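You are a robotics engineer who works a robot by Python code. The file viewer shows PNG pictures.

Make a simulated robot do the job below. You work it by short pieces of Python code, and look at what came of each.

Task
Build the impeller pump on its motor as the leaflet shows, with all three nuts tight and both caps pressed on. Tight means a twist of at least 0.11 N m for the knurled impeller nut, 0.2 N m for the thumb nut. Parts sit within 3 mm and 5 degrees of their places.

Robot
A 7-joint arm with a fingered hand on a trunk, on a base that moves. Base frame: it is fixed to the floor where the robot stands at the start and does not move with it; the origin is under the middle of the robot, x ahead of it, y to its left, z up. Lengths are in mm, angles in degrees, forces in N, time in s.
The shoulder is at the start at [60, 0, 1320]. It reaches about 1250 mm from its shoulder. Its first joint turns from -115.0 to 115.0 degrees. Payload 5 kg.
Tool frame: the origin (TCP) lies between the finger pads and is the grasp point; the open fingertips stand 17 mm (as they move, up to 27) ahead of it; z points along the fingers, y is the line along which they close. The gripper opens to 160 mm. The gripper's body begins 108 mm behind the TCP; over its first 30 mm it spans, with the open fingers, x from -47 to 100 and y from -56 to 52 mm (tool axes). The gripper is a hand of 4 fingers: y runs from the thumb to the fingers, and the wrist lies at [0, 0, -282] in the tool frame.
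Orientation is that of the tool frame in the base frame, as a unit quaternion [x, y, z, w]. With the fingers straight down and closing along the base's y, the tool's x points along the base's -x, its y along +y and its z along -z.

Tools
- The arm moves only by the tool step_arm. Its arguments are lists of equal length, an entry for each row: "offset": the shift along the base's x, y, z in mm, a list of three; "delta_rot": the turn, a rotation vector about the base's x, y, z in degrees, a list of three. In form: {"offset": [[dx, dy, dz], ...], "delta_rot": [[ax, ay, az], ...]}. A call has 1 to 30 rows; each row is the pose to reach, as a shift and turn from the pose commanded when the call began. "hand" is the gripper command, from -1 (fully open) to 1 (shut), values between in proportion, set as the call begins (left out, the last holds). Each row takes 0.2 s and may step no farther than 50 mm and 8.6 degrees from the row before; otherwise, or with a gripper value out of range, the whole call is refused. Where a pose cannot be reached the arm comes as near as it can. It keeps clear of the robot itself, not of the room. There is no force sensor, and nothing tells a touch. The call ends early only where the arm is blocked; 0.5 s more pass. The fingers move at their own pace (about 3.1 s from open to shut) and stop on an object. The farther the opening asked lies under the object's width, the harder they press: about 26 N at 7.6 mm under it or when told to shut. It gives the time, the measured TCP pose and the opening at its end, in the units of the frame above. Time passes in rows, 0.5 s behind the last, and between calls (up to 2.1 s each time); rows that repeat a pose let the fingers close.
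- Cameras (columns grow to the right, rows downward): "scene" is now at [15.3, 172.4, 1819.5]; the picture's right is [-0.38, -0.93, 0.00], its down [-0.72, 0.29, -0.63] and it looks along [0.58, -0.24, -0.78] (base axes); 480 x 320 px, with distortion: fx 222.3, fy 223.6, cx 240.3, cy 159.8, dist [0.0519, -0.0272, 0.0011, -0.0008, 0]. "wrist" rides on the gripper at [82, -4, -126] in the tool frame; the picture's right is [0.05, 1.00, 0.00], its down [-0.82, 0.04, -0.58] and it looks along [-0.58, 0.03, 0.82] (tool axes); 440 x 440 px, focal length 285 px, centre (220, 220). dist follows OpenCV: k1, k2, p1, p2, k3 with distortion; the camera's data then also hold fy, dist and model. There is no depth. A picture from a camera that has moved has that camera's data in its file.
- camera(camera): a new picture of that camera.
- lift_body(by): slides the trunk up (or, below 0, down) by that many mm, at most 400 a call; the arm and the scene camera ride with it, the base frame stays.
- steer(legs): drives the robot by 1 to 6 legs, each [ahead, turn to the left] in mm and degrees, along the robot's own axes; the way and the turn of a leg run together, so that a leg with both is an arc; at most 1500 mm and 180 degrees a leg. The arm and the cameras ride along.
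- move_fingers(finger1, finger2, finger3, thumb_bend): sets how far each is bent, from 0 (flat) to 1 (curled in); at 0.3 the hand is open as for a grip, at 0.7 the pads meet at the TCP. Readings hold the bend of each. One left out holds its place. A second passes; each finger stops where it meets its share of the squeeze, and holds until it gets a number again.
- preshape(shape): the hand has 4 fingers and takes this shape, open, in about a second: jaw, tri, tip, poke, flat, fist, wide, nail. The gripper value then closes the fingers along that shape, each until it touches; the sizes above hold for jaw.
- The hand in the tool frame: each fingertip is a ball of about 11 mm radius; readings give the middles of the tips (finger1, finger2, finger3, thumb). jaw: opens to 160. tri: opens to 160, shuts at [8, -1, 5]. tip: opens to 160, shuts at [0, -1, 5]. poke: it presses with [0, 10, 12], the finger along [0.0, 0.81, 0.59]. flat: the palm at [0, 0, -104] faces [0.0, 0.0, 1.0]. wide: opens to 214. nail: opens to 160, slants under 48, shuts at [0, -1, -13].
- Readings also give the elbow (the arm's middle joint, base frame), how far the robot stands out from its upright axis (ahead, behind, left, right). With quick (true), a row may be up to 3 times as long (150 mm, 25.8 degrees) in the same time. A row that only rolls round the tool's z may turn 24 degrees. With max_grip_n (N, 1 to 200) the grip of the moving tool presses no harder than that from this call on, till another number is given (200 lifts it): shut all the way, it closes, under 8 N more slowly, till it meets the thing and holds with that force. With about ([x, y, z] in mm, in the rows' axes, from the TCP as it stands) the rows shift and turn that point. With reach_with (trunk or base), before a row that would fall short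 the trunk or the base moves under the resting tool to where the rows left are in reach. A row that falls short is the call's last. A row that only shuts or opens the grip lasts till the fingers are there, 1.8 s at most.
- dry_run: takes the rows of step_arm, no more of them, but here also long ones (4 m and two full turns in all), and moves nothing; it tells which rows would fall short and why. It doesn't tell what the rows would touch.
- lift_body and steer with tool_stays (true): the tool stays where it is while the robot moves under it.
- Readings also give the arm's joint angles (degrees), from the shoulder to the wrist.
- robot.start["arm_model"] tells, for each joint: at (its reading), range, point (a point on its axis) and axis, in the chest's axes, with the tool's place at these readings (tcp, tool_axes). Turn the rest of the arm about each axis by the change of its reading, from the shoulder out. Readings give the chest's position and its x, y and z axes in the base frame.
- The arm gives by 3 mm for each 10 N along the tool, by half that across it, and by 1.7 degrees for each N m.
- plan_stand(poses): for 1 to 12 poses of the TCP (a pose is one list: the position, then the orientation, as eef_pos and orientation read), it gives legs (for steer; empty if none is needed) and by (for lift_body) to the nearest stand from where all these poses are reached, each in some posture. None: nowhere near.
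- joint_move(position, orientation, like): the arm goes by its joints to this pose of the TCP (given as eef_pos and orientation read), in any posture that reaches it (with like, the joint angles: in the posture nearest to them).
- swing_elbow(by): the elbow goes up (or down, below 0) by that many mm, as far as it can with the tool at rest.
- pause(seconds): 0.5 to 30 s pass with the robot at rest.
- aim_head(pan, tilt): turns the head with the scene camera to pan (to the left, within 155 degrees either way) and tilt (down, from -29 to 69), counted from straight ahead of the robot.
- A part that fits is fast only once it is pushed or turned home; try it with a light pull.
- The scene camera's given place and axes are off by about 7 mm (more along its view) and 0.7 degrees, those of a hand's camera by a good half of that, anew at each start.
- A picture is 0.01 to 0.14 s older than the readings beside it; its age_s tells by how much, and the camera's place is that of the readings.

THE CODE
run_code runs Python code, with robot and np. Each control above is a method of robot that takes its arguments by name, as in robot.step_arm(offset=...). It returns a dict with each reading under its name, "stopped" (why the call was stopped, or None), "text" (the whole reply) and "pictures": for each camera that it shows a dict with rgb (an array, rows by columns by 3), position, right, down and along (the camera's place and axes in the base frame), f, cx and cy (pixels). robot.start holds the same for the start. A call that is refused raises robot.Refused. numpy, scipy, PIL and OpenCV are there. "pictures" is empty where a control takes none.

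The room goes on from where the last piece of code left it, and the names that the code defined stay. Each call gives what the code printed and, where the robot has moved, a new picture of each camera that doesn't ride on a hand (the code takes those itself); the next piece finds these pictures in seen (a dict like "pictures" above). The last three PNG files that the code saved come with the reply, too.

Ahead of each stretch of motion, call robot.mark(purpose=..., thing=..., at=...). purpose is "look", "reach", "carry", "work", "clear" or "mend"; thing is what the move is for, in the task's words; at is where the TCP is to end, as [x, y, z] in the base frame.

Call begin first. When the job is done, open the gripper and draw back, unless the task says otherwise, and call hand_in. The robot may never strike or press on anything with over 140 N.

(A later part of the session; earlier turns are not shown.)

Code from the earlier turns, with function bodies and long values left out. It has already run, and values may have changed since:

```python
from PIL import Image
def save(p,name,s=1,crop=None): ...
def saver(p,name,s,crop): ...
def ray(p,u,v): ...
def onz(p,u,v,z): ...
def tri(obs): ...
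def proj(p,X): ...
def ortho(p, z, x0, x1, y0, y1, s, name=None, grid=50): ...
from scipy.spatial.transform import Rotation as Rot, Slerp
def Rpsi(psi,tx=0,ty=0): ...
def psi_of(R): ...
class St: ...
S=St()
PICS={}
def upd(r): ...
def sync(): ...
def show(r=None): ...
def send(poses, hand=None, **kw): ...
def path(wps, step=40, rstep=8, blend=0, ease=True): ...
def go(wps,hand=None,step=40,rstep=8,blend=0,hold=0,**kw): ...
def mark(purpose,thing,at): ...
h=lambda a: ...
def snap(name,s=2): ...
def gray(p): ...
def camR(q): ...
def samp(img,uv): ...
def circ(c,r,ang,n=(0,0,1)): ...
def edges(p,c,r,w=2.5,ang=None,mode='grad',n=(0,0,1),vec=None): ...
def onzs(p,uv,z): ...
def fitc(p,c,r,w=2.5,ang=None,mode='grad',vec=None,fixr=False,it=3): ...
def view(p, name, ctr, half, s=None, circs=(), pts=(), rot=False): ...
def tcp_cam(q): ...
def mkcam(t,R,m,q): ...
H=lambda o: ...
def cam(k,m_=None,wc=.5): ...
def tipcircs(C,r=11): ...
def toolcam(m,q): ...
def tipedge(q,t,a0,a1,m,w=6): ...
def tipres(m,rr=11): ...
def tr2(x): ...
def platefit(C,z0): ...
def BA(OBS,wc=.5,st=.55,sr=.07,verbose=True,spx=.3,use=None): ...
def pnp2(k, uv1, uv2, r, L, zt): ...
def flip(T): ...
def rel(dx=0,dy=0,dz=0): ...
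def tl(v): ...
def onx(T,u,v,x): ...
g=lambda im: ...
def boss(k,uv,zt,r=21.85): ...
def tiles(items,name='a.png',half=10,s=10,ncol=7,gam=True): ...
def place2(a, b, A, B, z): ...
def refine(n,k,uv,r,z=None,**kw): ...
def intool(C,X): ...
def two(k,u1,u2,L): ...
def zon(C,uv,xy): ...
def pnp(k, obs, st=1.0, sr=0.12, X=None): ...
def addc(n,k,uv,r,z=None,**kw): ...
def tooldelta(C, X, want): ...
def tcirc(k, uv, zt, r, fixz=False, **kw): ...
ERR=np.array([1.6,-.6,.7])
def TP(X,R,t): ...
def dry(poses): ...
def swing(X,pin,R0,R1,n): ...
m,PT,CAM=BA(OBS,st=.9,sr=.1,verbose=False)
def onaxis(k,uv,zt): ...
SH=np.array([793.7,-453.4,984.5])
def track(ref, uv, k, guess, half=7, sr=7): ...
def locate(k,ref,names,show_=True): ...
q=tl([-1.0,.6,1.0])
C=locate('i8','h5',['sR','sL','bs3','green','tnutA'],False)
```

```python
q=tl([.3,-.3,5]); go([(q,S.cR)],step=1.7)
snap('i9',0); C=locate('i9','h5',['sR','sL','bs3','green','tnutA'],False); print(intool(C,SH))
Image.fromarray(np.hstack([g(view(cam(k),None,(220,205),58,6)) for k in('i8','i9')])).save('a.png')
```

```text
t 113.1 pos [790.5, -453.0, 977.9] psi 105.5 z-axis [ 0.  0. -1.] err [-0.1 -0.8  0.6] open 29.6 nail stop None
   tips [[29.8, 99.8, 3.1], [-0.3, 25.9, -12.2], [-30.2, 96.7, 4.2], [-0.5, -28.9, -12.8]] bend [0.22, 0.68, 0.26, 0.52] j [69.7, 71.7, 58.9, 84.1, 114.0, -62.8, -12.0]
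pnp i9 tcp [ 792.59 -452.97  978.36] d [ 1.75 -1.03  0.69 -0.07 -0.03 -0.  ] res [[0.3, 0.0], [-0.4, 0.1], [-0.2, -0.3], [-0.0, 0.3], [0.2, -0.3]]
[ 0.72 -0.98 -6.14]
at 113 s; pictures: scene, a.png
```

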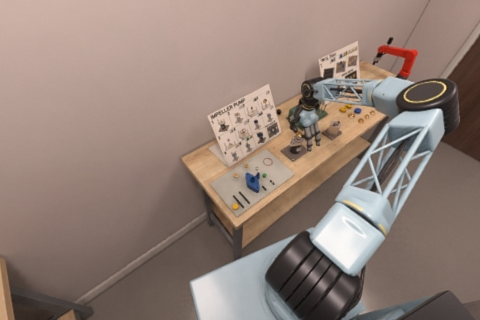

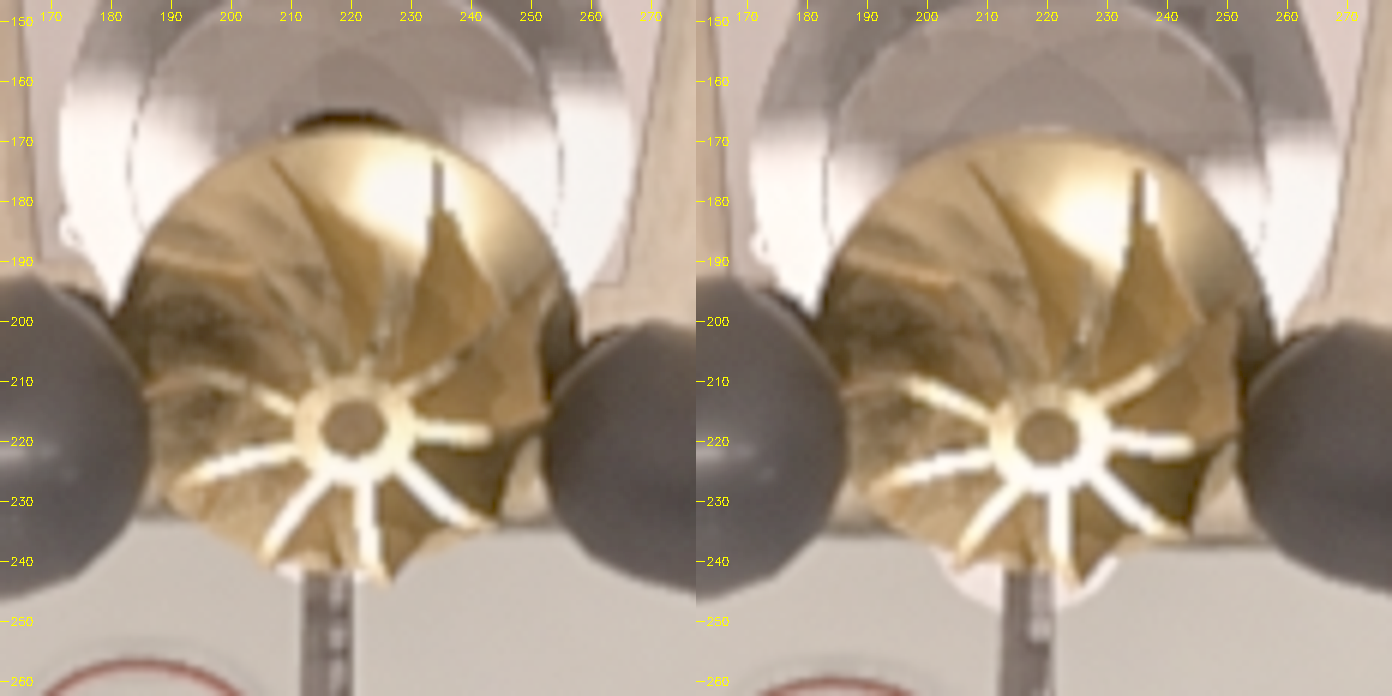

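```python
q=tl([.4,0,17.5]); go([(q,S.cR)],step=3)
snap('j0',0); C=locate('j0','h5',['sL','bs3','green','tnutA'],False); print(intool(C,SH))
view(C,'a.png',(220,205),70,6)
```

```text
t 114.7 pos [792.4, -453.5, 961.0] psi 105.5 z-axis [ 0. -0. -1.] err [ 1.7 -0.9  1.2] open 29.0 nail stop None
   tips [[29.8, 99.8, 3.1], [0.0, 25.3, -10.6], [-29.8, 95.6, 5.0], [-0.8, -29.5, -14.2]] bend [0.22, 0.68, 0.26, 0.52] j [69.2, 72.8, 58.1, 83.6, 113.3, -61.9, -11.9]
pnp j0 tcp [ 793.49 -453.59  962.22] d [ 0.99  0.13  1.53 -0.01 -0.04  0.  ] res [[0.1, 0.1], [-0.1, -0.1], [-0.1, 0.1], [-0.0, -0.1]]
[ -0.09  -0.28 -22.28]
at 115 s; pictures: scene, a.png
```

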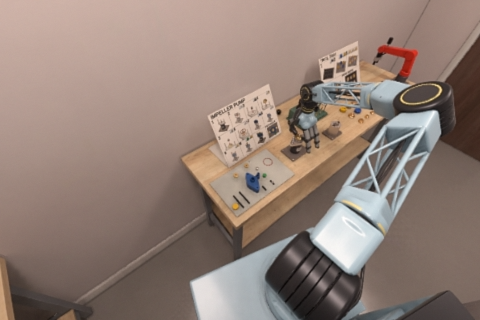

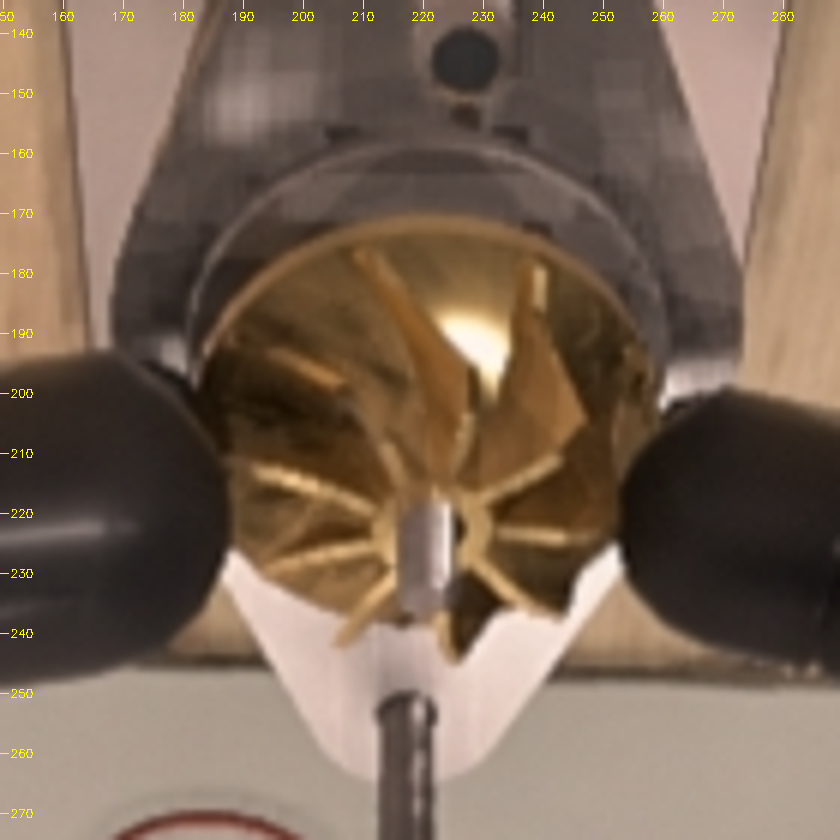

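```python
mark('clear','impeller',rel(dz=45))
send([(rel(dz=-.7),S.cR)],hand=H(44),max_grip_n=200)
go([(rel(dz=44),S.cR)],step=20); 
print([l for l in S.r['text'].split('\n') if 'allow' in l or 'elbow' in l])
snap('j1',0); C=locate('j1','h5',['sR','sL','bs3','green','tnutA']); view(C,'a.png',(220,185),70,6,circs=[(np.r_[SH[:2],975.3],4.7),(np.r_[SH[:2],961],20.4)])
# leaflet's lower edge
for k,uv in(('a2',(60,133)),('a2',(400,131.5)),('a3',(233,212)),('a3',(75,200))): print(onz(CAM[k],*uv,853))
T=toolcam(m,PICS['h5']); print(onx(T,131,206,14),onx(T,308,212,12)); T=toolcam(m,PICS['g6']); print(onx(T,172,202,14),onx(T,281,203,12),onx(T,82,243,19))
```

```text
t 117.6 pos [791.1, -451.7, 1003.7] psi 105.4 z-axis [ 0. -0. -1.] err [0.4 0.9 0.6] open 42.9 nail stop None
   tips [[29.8, 125.4, -15.6], [-0.3, 33.3, -11.6], [-30.1, 125.1, -14.7], [0.0, -34.8, -14.1]] bend [0.01, 0.63, 0.01, 0.5] j [70.2, 70.0, 60.0, 84.4, 115.4, -64.1, -12.5]
['elbow: [367.2, -434.5, 1469.7]', "joints allow a turn about the tool's z of: [210.0, -160.0]"]
weak sR 0.40394827723503113
pnp j1 tcp [ 792.64 -453.27 1003.4 ] d [ 0.94 -1.27 -0.04 -0.05 -0.03 -0.04] res [[0.0, 0.0], [-0.0, -0.1], [-0.1, 0.1], [-0.0, -0.1]]
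[ 954.96 -457.83  853.  ]
[820.04 -56.5  853.  ]
[819.8  -57.12 853.  ]
[ 877.94 -226.36  853.  ]
[ 14.   -38.75 -24.16] [ 12.    37.98 -19.83]
[ 14.   -22.21 -19.62] [ 12.    27.05 -13.22] [ 19.   -46.16 -54.51]
at 118 s; pictures: scene, t.png, a.png
```

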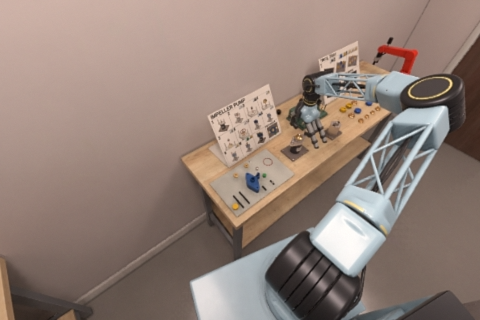

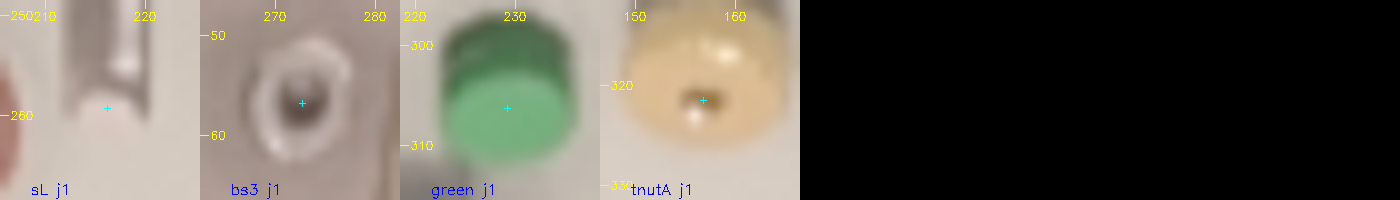

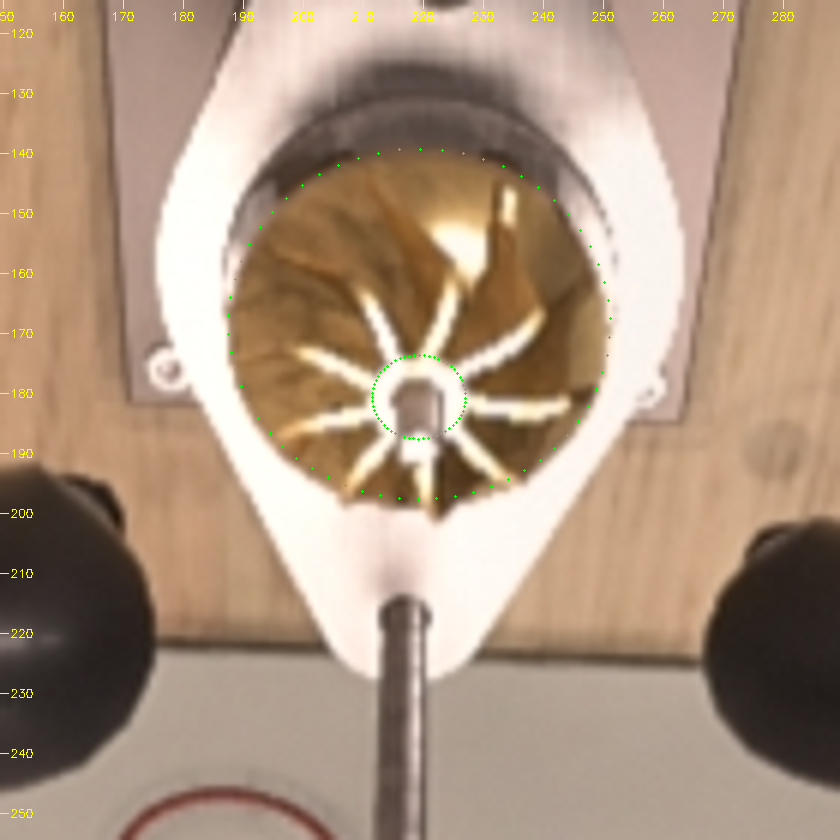

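```python
P=np.r_[PT['inut'][:2],895]; print(PT['inut']); mark('reach','impeller nut',P)
go([((778,-370,1005),S.cR),((756,-215,935),S.cR),(P-ERR,S.cR)],hand=H(20),step=38,blend=25)
```

```text
[ 752.45 -194.11  870.91]
t 120.0 pos [752.2, -194.1, 895.8] psi 105.5 z-axis [ 0.  0. -1.] err [ 1.4 -0.6  1.5] open 19.8 nail stop None
   tips [[30.3, 122.7, -12.4], [-0.3, 21.2, -12.5], [-30.1, 125.1, -14.7], [0.1, -22.7, -14.0]] bend [0.03, 0.7, 0.01, 0.56] j [58.5, 69.9, 53.2, 108.8, 100.7, -49.8, 24.3]
at 120 s; pictures: scene
```

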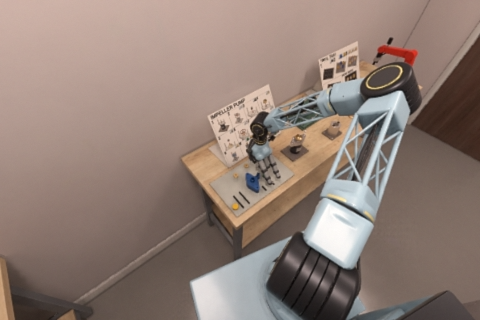

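```python
snap('k0',2); C=cam('k0'); print(C['tcp']); view(C,'a.png',(220,185),35,12,circs=[(PT['inut'],5),(np.r_[PT['inut'][:2],856.3],7)])
```

```text
[ 752.07 -193.79  895.32]
at 120 s; pictures: w_k0.png, a.png
```

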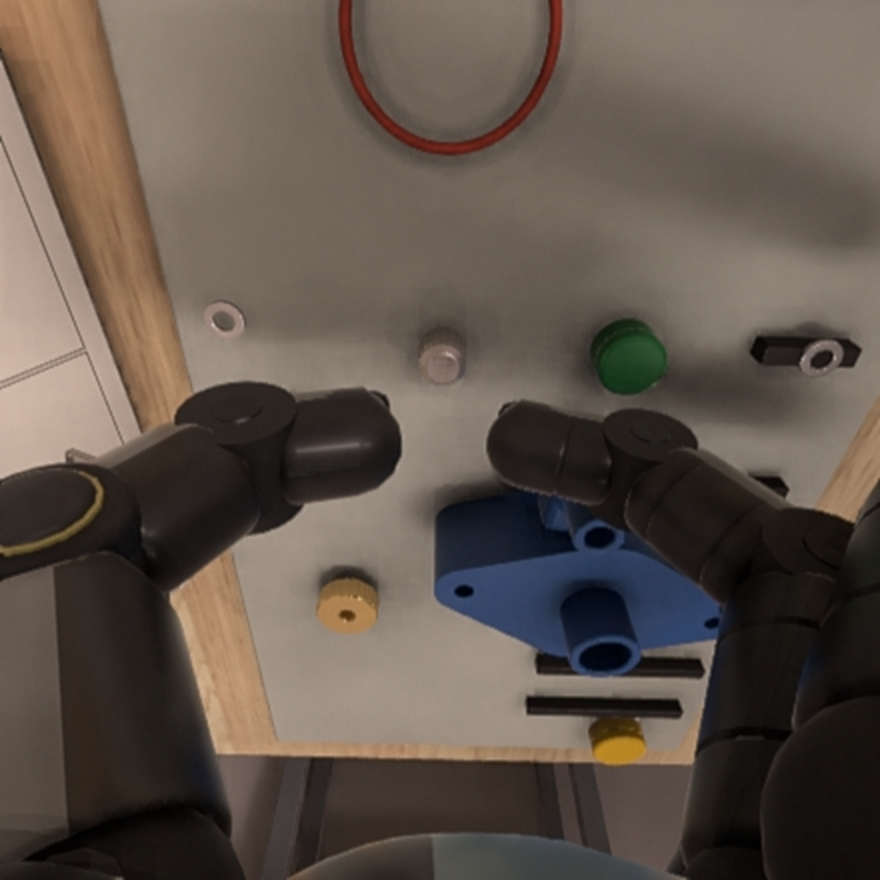

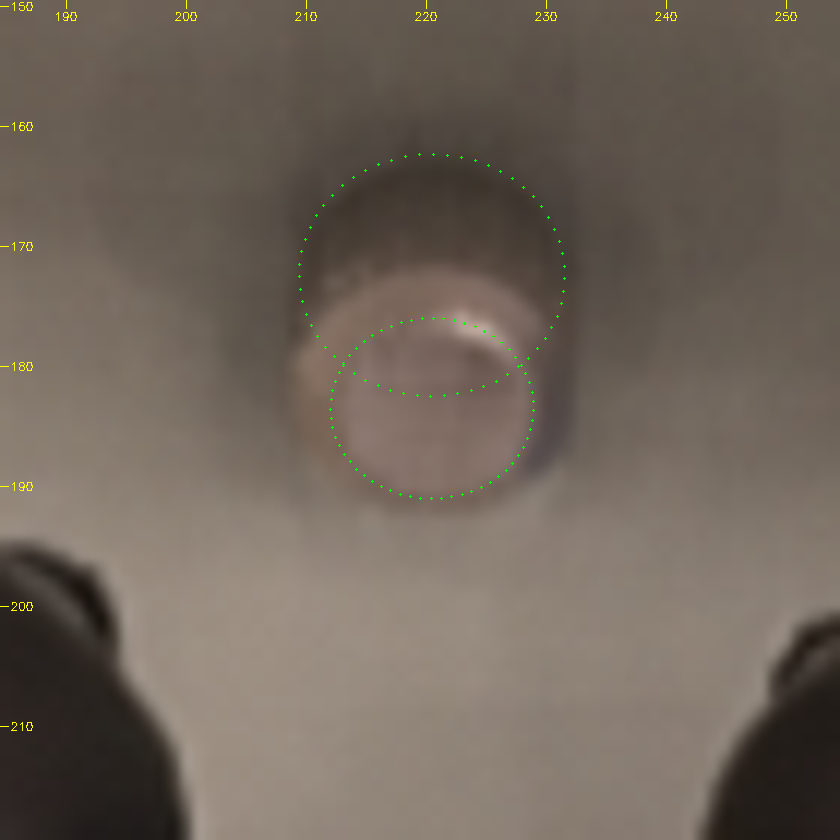

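```python
C=cam('k0'); c=onaxis('k0',(220.7,184.5),C['tcp'][2]-871.2); print(c)
q=tl([c[0],c[1]+.6,0]); q[2]=866.2
go([(q+[0,0,10],S.cR),(q,S.cR)],step=9); snap('k1',0)
print(cam('k1')['tcp'],tcirc('k1',(220,212),cam('k1')['tcp'][2]-871.2,4.6,True))
view(cam('k1'),'a.png',(220,205),35,12)
```

```text
[ 0.01 -0.06 24.12]
t 121.5 pos [752.4, -195.5, 866.6] psi 105.5 z-axis [ 0. -0. -1.] err [ 2.1 -1.8  0.4] open 19.8 nail stop None
   tips [[30.9, 115.2, -7.2], [-0.3, 21.2, -12.5], [-30.1, 125.1, -14.7], [0.1, -22.7, -14.0]] bend [0.08, 0.7, 0.01, 0.56] j [57.5, 71.9, 51.2, 107.7, 98.7, -48.4, 25.0]
[ 751.52 -195.51  866.63] (array([-0.94, -0.91, -4.57]), np.float64(4.83), 0.12, array([219.17, 213.03]))
at 121 s; pictures: scene, a.png
```

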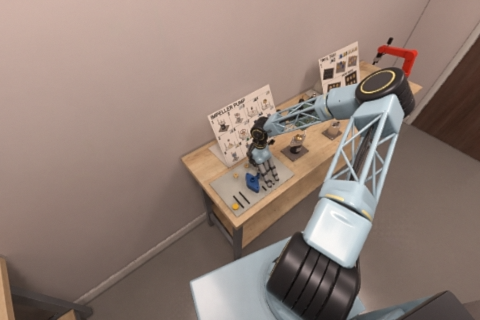

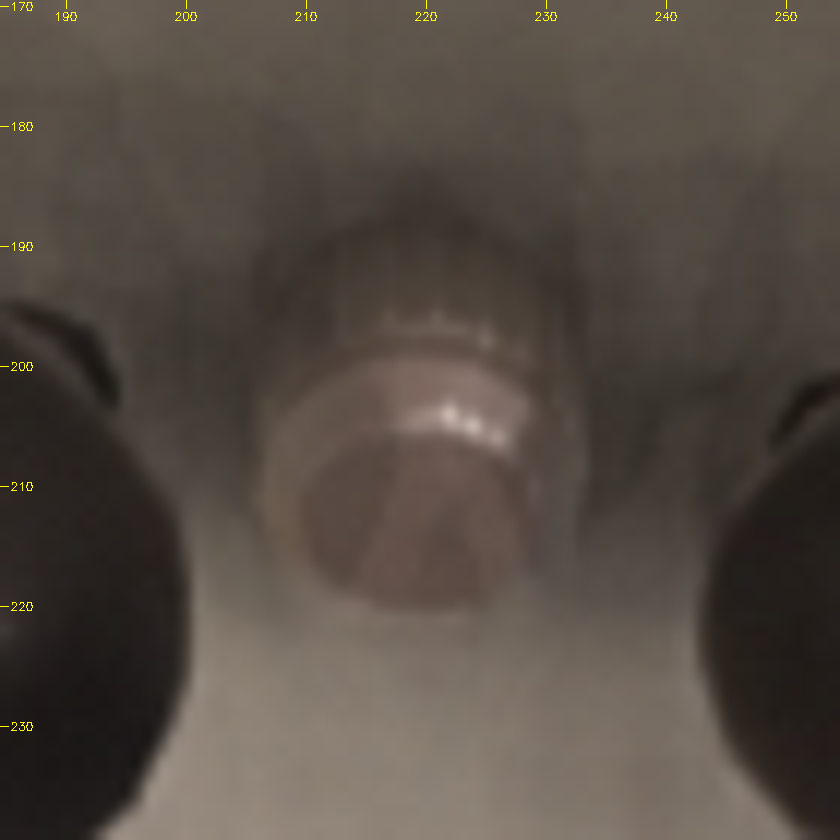

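```python
q=tl([-1.1,-.2,.7]); send([(q,S.cR)]); send([(q,S.cR)],hand=1,max_grip_n=12); show(); snap('k2',0)
mark('carry','impeller nut',rel(dz=18))
go([(rel(dz=18),S.cR)],step=5); snap('k3',0)
Image.fromarray(np.hstack([g(view(cam(k),None,(220,205),30,10)) for k in('k2','k3')])).save('a.png')
```

```text
t 123.7 pos [750.9, -193.8, 868.8] psi 105.5 z-axis [ 0.  0. -1.] err [ 0.7 -1.3  3.3] open 4.7 nail stop None
   tips [[30.7, 112.6, -4.5], [0.2, 13.0, -10.4], [-30.4, 114.4, -6.6], [-1.1, -16.6, -13.1]] bend [0.12, 0.73, 0.11, 0.59] j [57.5, 71.9, 51.2, 107.8, 98.6, -48.4, 25.2]
t 125.1 pos [752.2, -193.8, 884.1] psi 105.5 z-axis [ 0. -0. -1.] err [ 2.  -1.3  0.6] open 4.0 nail stop None
   tips [[30.4, 93.5, 4.5], [-0.2, 12.2, -11.8], [-30.1, 98.1, 3.3], [-1.1, -16.6, -13.1]] bend [0.27, 0.73, 0.23, 0.59] j [58.3, 70.7, 52.6, 108.6, 99.8, -49.5, 24.7]
at 125 s; pictures: scene, a.png
```

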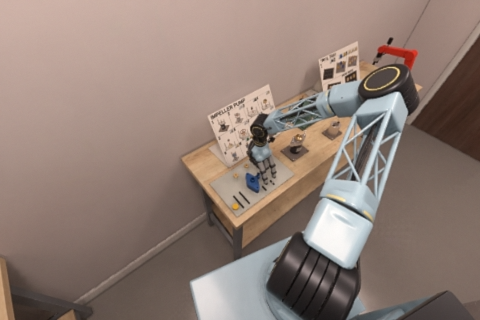

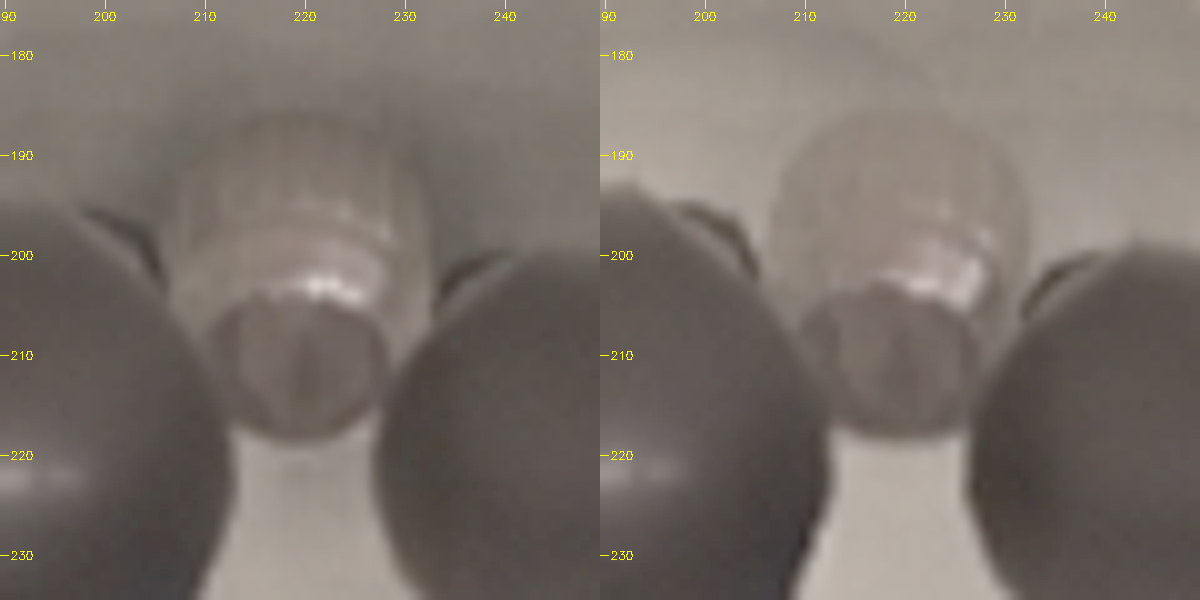

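```python
nt=tcirc('k3',(218.8,210.5),-2.6,4.7,True); nb=tcirc('k3',(219.8,196),12.2,7,True,ang=range(120,241,4),fixr=True); print(nt,nb)
P=SH-S.cR.apply([-.6,-.85,0]); P[2]=1000
mark('carry','impeller nut',P)
go([((754,-215,950),S.cR),((778,-370,1022),S.cR),(P-ERR+[-1,6,20],S.cR),(P-ERR,S.cR)],step=30,blend=16)
```

```text
(array([-1.1 , -1.43, -2.6 ]), np.float64(5.0), 0.17, array([218.15, 211.11])) (array([-0.9 , -0.66, 12.2 ]), 7, 0.1, array([219.63, 196.13]))
t 128.2 pos [793.1, -452.9, 1000.3] psi 105.5 z-axis [ 0.  0. -1.] err [1.7 0.7 1. ] open 3.9 nail stop None
   tips [[30.4, 93.5, 4.5], [-0.2, 12.2, -11.8], [-30.1, 98.1, 3.3], [-1.1, -16.6, -13.1]] bend [0.27, 0.74, 0.23, 0.59] j [70.2, 70.8, 60.5, 84.1, 114.7, -64.4, -12.3]
at 128 s; pictures: scene
```

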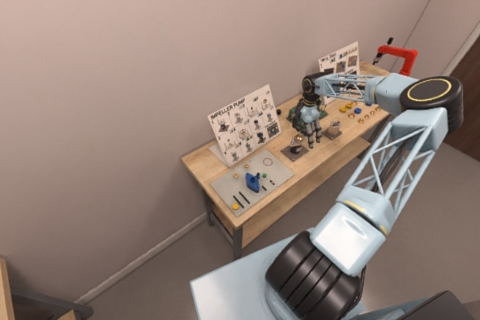

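```python
snap('k4',0); C=locate('k4','h5',['sR','sL','bs3','green','tnutA'])
print(intool(C,SH),tcirc('k4',(218.8,210.5),-2.6,4.7,True),tcirc('k4',(219.8,196),12.2,7,True,ang=range(120,241,4),fixr=True))
view(C,'a.png',(220,190),50,9,pts=[proj(C,SH)],circs=[(np.r_[SH[:2],961],20.4)])
```

```text
pnp k4 tcp [ 794.02 -452.94 1000.6 ] d [ 1.51 -0.11  0.47  0.01  0.    0.06] res [[-0.2, 0.1], [0.1, -0.1], [0.0, -0.2], [-0.0, 0.2], [0.0, 0.1]]
[ 0.38  0.47 16.1 ] (array([-0.66, -1.34, -2.6 ]), np.float64(4.89), 0.07, array([218.38, 210.4 ])) (array([-0.96, -1.04, 12.2 ]), 7, 0.2, array([218.95, 196.2 ]))
at 128 s; pictures: t.png, a.png
```

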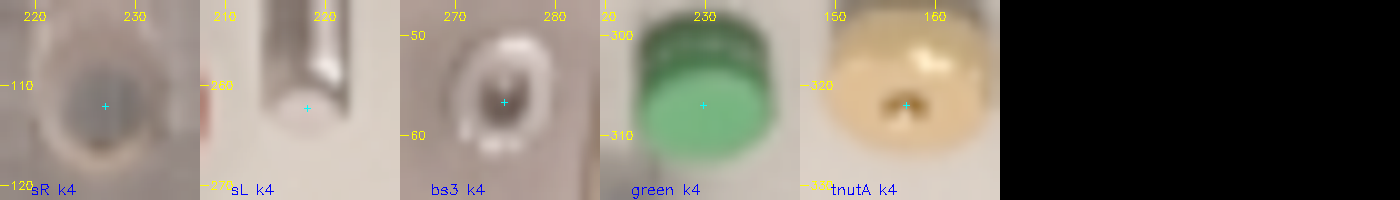

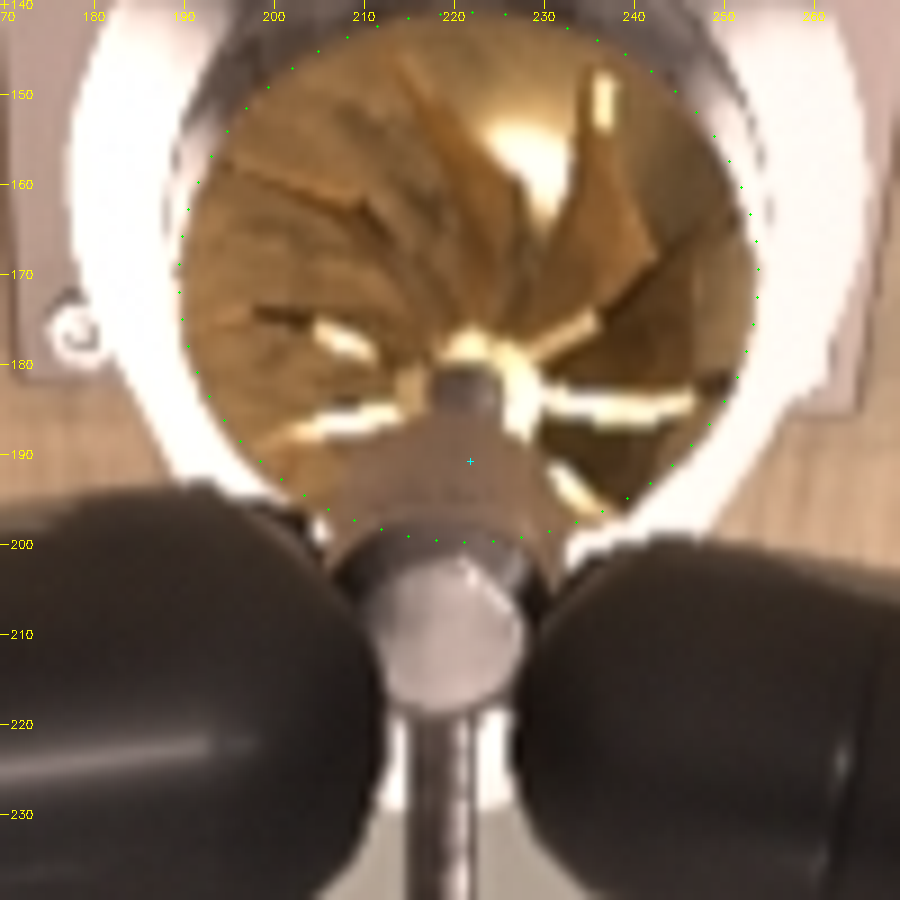

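```python
go([((790.7,-454.3,996.5),S.cR)],step=1.5)
snap('k5',0); C=locate('k5','h5',['sR','sL','bs3','green','tnutA'],False); print(intool(C,SH))
```

```text
t 128.8 pos [792.4, -454.4, 997.1] psi 105.5 z-axis [ 0. -0. -1.] err [ 1.7 -0.1  0.6] open 3.9 nail stop None
   tips [[30.4, 93.5, 4.5], [-0.2, 12.2, -11.8], [-30.1, 98.1, 3.3], [-1.1, -16.6, -13.1]] bend [0.27, 0.74, 0.23, 0.59] j [70.2, 70.9, 60.3, 84.1, 114.5, -64.3, -12.4]
pnp k5 tcp [ 793.15 -454.44  997.69] d [ 0.86 -0.05  0.23 -0.02 -0.12  0.01] res [[0.0, 0.2], [0.1, -0.1], [-0.2, -0.4], [-0.1, 0.0], [-0.1, 0.1]]
[-0.88 -0.76 13.19]
at 129 s; pictures: scene
```

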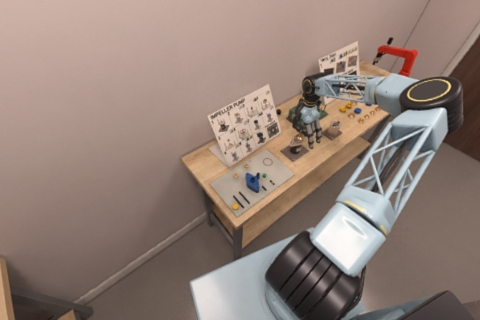

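```python
go([(rel(dz=-5),S.cR)],step=1.7)
snap('k6',0); C=locate('k6','h5',['sR','sL','bs3','green','tnutA'],False); print(intool(C,SH),tcirc('k6',(218.8,210.5),-2.6,4.7,True))
Image.fromarray(np.hstack([g(view(cam(k),None,(220,200),35,9)) for k in('k5','k6')])).save('a.png')
```

```text
t 130.0 pos [791.7, -455.0, 992.9] psi 105.5 z-axis [ 0.  0. -1.] err [ 1.  -0.7  1.4] open 3.9 nail stop None
   tips [[30.4, 93.5, 4.5], [-0.2, 12.2, -11.8], [-29.8, 94.6, 4.7], [-1.1, -16.6, -13.1]] bend [0.27, 0.74, 0.27, 0.59] j [70.2, 71.3, 60.1, 83.9, 114.3, -64.0, -12.4]
pnp k6 tcp [ 792.89 -455.49  992.91] d [ 1.35 -0.53 -0.36 -0.   -0.05 -0.01] res [[0.2, 0.1], [-0.2, -0.1], [-0.2, -0.2], [-0.1, 0.1], [0.1, 0.0]]
[-1.81 -1.3   8.42] (array([-0.81, -1.38, -2.6 ]), np.float64(5.06), 0.08, array([218.29, 210.65]))
at 130 s; pictures: scene, a.png
```

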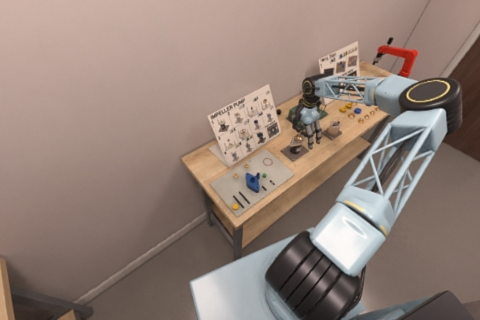

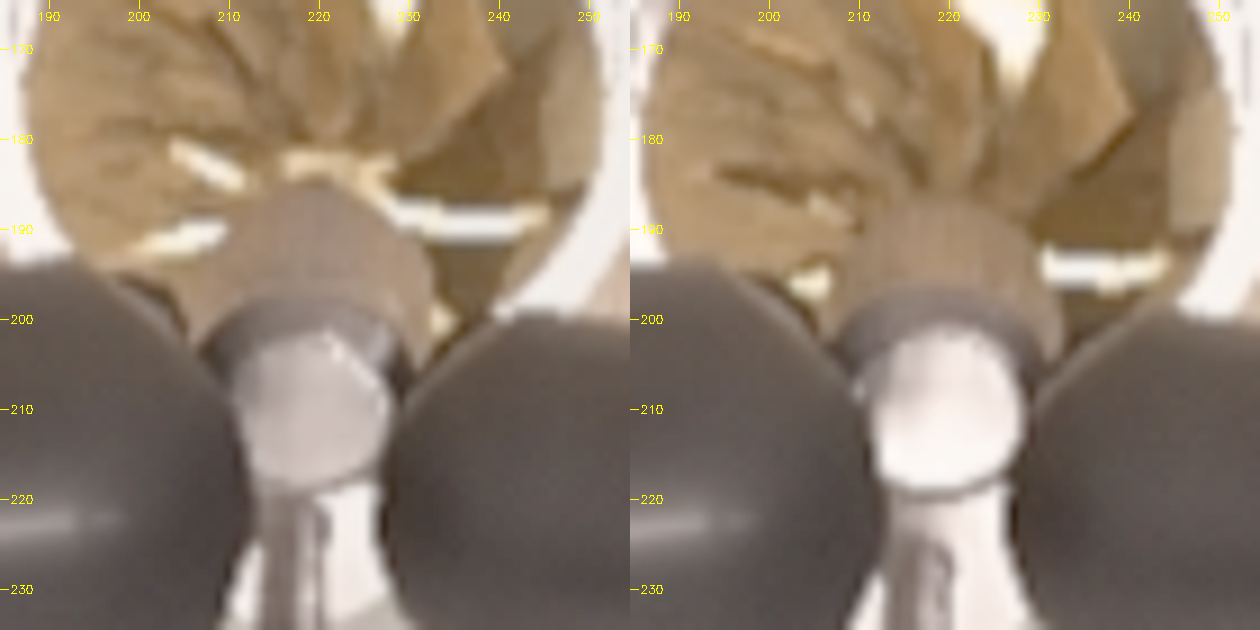

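```python
q=tl([-.7,-.4,4.5]); go([(q,S.cR)],step=1.6)
snap('k7',0); C=locate('k7','h5',['sR','sL','bs3','green','tnutA'],False); print(intool(C,SH),tcirc('k7',(218.8,210.5),-2.6,4.7,True))
Image.fromarray(np.hstack([g(view(cam(k),None,(220,200),35,9)) for k in('k6','k7')])).save('a.png')
```

```text
t 131.0 pos [792.3, -453.7, 990.2] psi 105.4 z-axis [ 0. -0. -1.] err [ 1.4 -0.2  3.2] open 0.3 nail stop None
   tips [[29.9, 94.9, 4.3], [-0.2, 6.0, -13.9], [-29.8, 94.6, 4.7], [-0.1, -12.2, -16.3]] bend [0.26, 0.76, 0.27, 0.88] j [70.1, 71.4, 59.9, 83.9, 114.1, -63.8, -12.3]
pnp k7 tcp [ 793.56 -455.72  990.11] d [ 1.94 -1.35 -0.09  0.04 -0.06  0.03] res [[0.0, 0.1], [0.1, -0.1], [-0.2, -0.3], [-0.0, 0.2], [-0.1, 0.1]]
[-2.21 -0.73  5.61] (array([-0.54, -0.62, -2.6 ]), np.float64(5.22), 0.18, array([219.78, 210.28]))
at 131 s; pictures: scene, a.png
```

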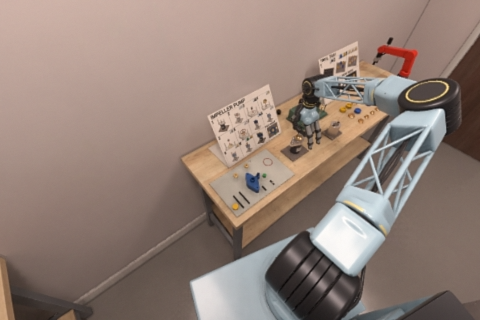

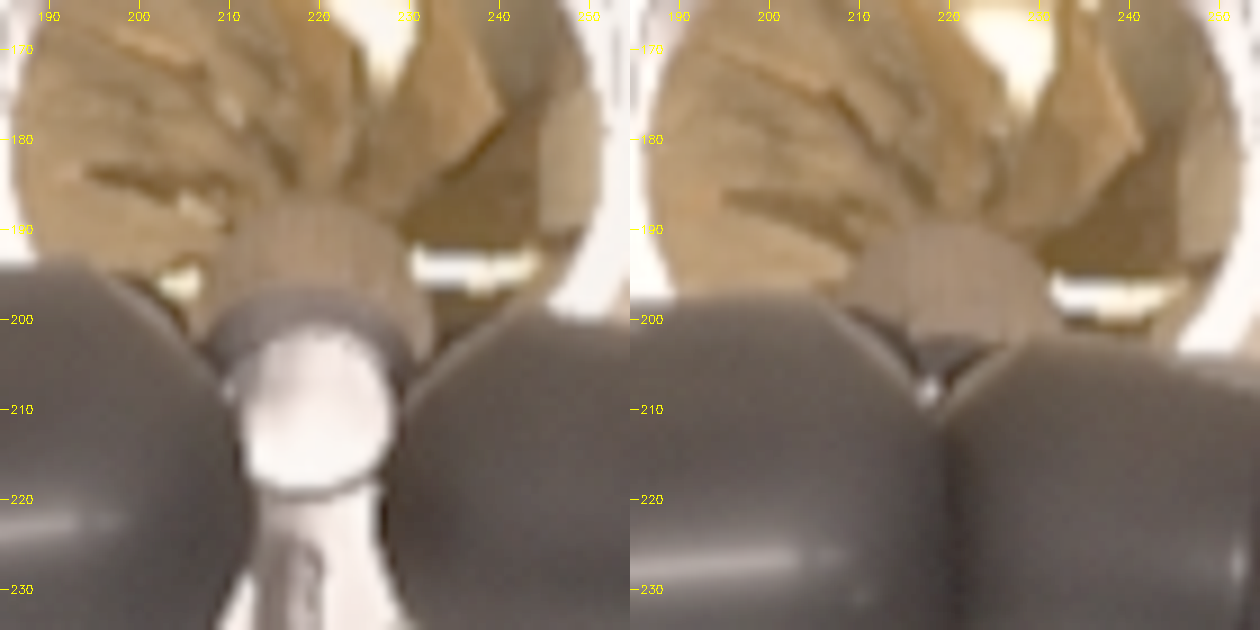

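```python
mark('reach','impeller nut',[793.7,-453.4,993])
go([((791.3,-453.2,1014),S.cR)],hand=H(30),step=12,max_grip_n=200); snap('k8',0)
r=robot.preshape(shape='tip'); upd(r)
C=locate('k8','h5',['sR','sL','bs3','green','tnutA'],False)
view(C,'a.png',(220,180),40,11,circs=[(np.r_[SH[:2],992.6],4.8),(np.r_[SH[:2],977.6],7),(np.r_[SH[:2],961],20.4)])
dry([(S.cp,Rpsi(105.5+a)) for a in(50,100,140,150,160,170)])
```

```text
t 132.2 pos [791.9, -455.3, 1015.2] psi 105.5 z-axis [ 0. -0. -1.] err [ 0.6 -2.1  1.2] open 29.2 nail stop None
   tips [[30.2, 125.0, -14.4], [0.0, 25.3, -12.7], [-29.8, 125.2, -15.1], [-0.2, -28.1, -14.0]] bend [0.01, 0.68, 0.01, 0.52] j [70.5, 69.8, 61.0, 84.3, 115.3, -65.1, -12.6]
weak sR 0.4599524438381195
pnp k8 tcp [ 792.94 -454.86 1014.89] d [ 0.7   0.51  0.26  0.02 -0.04 -0.03] res [[0.1, 0.0], [-0.1, -0.0], [-0.1, 0.1], [-0.1, -0.1]]
would fall short: row 6 (row 6: joint 7 at its end (1 is at the shoulder); short by 0.0 mm and 5.0 degrees; another posture of the arm reaches the last pose; with reach_with the robot looks for a place from which the rows are in reach)
fingertips at the last pose, as now bent (base frame): [[914.0, -412.0, 1030.0], [882.0, -445.0, 1008.0], [920.0, -472.0, 1030.0], [705.0, -463.0, 1009.0]]
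at 133 s; pictures: scene, a.png
```

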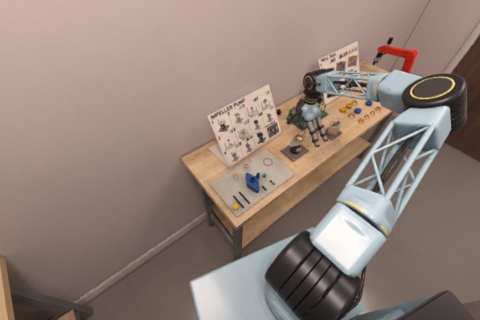

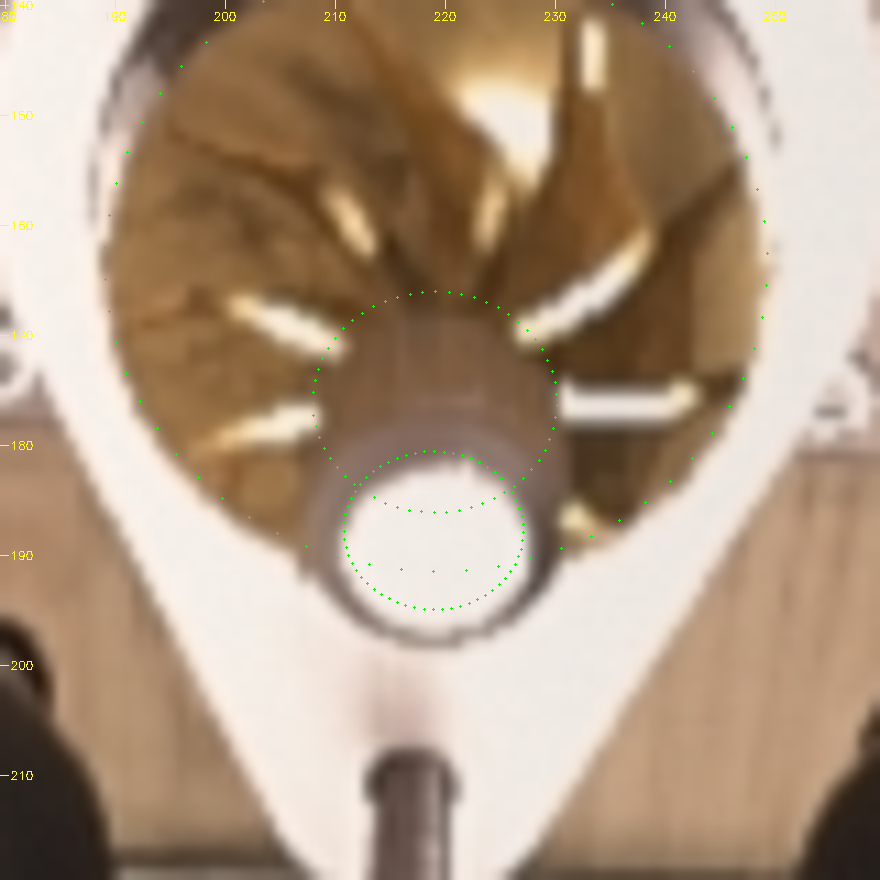

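```python
S.psi=105.5
def roll(dpsi,dz=0,hand=None,rate=20,**kw):
    n=int(np.ceil(abs(dpsi)/rate)); w=np.ones(n+1); w[0]=.6; w[-1]=.4; ts=np.cumsum(w)/w.sum()
    p0=S.cp.copy(); ps=S.psi
    off=[[0.,0.,float(dz*t)] for t in ts]; rot=[[0.,0.,float(dpsi*t)] for t in ts]
    a=dict(offset=off,delta_rot=rot,**kw)
    if hand is not None: a['hand']=float(hand)
    r=robot.step_arm(**a); upd(r); S.psi=ps+dpsi; S.cp=p0+[0,0,dz]; S.cR=Rot.from_rotvec([0,0,np.radians(dpsi)])*S.cR
    if r['stopped']: print('STOPPED',r['text'])
    show(); return r
roll(150,hand=H(26),rate=13)
go([((791.5,-452.8,992.7),S.cR)],step=8)
```

```text
t 136.2 pos [792.3, -452.9, 1014.5] psi -104.4 z-axis [ 0.    0.01 -1.  ] err [1.  0.3 0.5] open 26.6 tip stop None
   tips [[30.2, 125.0, -14.4], [-0.4, 20.8, 6.5], [-30.4, 123.8, -14.0], [-0.1, -25.8, 3.4]] bend [0.02, 0.65, 0.03, 0.62] j [74.3, 79.1, 73.8, 84.0, 103.3, -75.3, -159.2]
t 137.3 pos [792.6, -454.0, 994.7] psi -104.6 z-axis [ 0.    0.01 -1.  ] err [ 1.1 -1.2  2. ] open 26.2 tip stop None
   tips [[30.2, 125.0, -14.4], [-0.6, 23.3, 6.7], [-30.0, 124.8, -16.2], [-0.1, -25.8, 3.4]] bend [0.02, 0.64, 0.02, 0.64] j [74.0, 80.2, 72.7, 83.7, 102.3, -74.2, -158.8]
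at 137 s; pictures: scene
```

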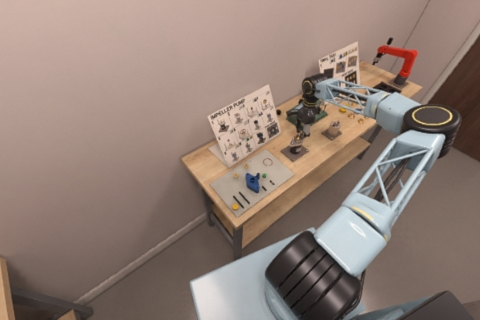

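```python
snap('l0',2); C=cam('l0'); print(C['tcp'])
view(C,'a.png',(220,200),45,10,circs=[(np.r_[SH[:2],994.2],4.8),(np.r_[SH[:2],979.2],7)])
print(tcirc('l0',proj(C,np.r_[SH[:2],994.2])[0],C['tcp'][2]-994.2,4.8,True))
```

```text
[ 792.51 -453.16  993.87]
(array([ 0.76,  0.24, -0.33]), np.float64(4.96), 0.06, array([221.57, 205.84]))
at 137 s; pictures: w_l0.png, a.png
```

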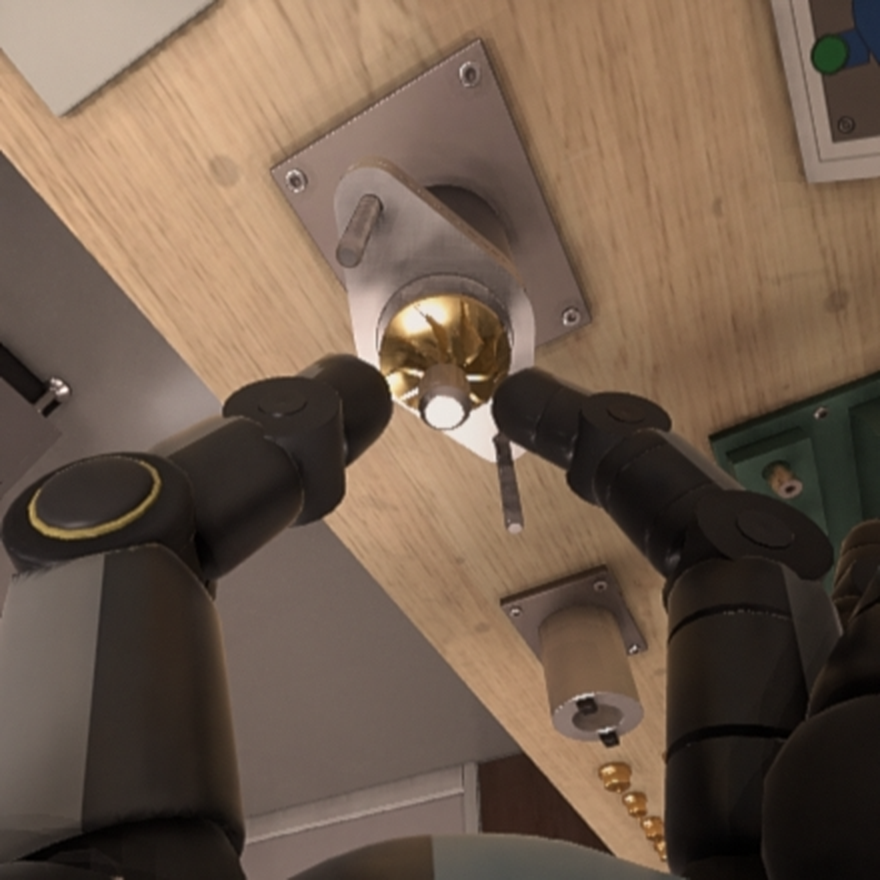

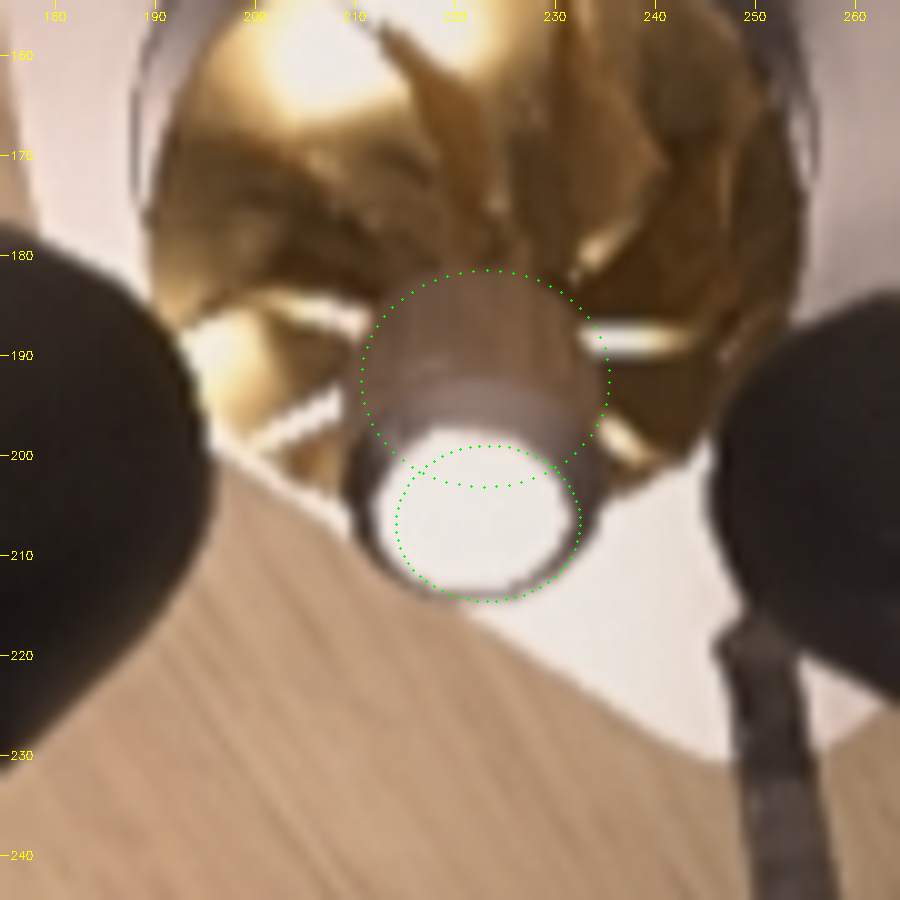

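```python
mark('work','impeller nut',[793.7,-453.4,992])
q=tl([.5,.3,.6]); send([(q,S.cR)],hand=1,max_grip_n=200); show(); snap('l1',0)
roll(-320,dz=-1.6,rate=18); snap('l2',2)
Image.fromarray(np.hstack([(view(cam(k),None,(220,200),45,7)) for k in('l1','l2')])).save('a.png')
```

```text
t 138.8 pos [794.4, -451.9, 992.5] psi -104.7 z-axis [ 0.01  0.   -1.  ] err [2.5 0.5 0.4] open 10.1 tip stop None
   tips [[29.4, 112.7, -5.7], [-0.1, 15.8, 6.1], [-29.9, 113.2, -5.6], [-0.2, -15.6, 4.4]] bend [0.12, 0.67, 0.12, 0.68] j [74.2, 80.3, 72.7, 84.2, 102.0, -73.6, -158.6]
t 143.1 pos [794.3, -452.0, 992.1] psi -64.8 z-axis [ 0.01  0.   -1.  ] err [2.4 0.4 1.6] open 9.6 tip stop None
   tips [[29.5, 94.9, 5.4], [-0.1, 15.8, 6.1], [-30.5, 94.6, 4.3], [-0.2, -15.6, 4.4]] bend [0.27, 0.67, 0.27, 0.68] j [57.9, 59.1, 35.1, 84.1, 140.1, -49.5, 145.1]
at 143 s; pictures: scene, w_l2.png, a.png
```

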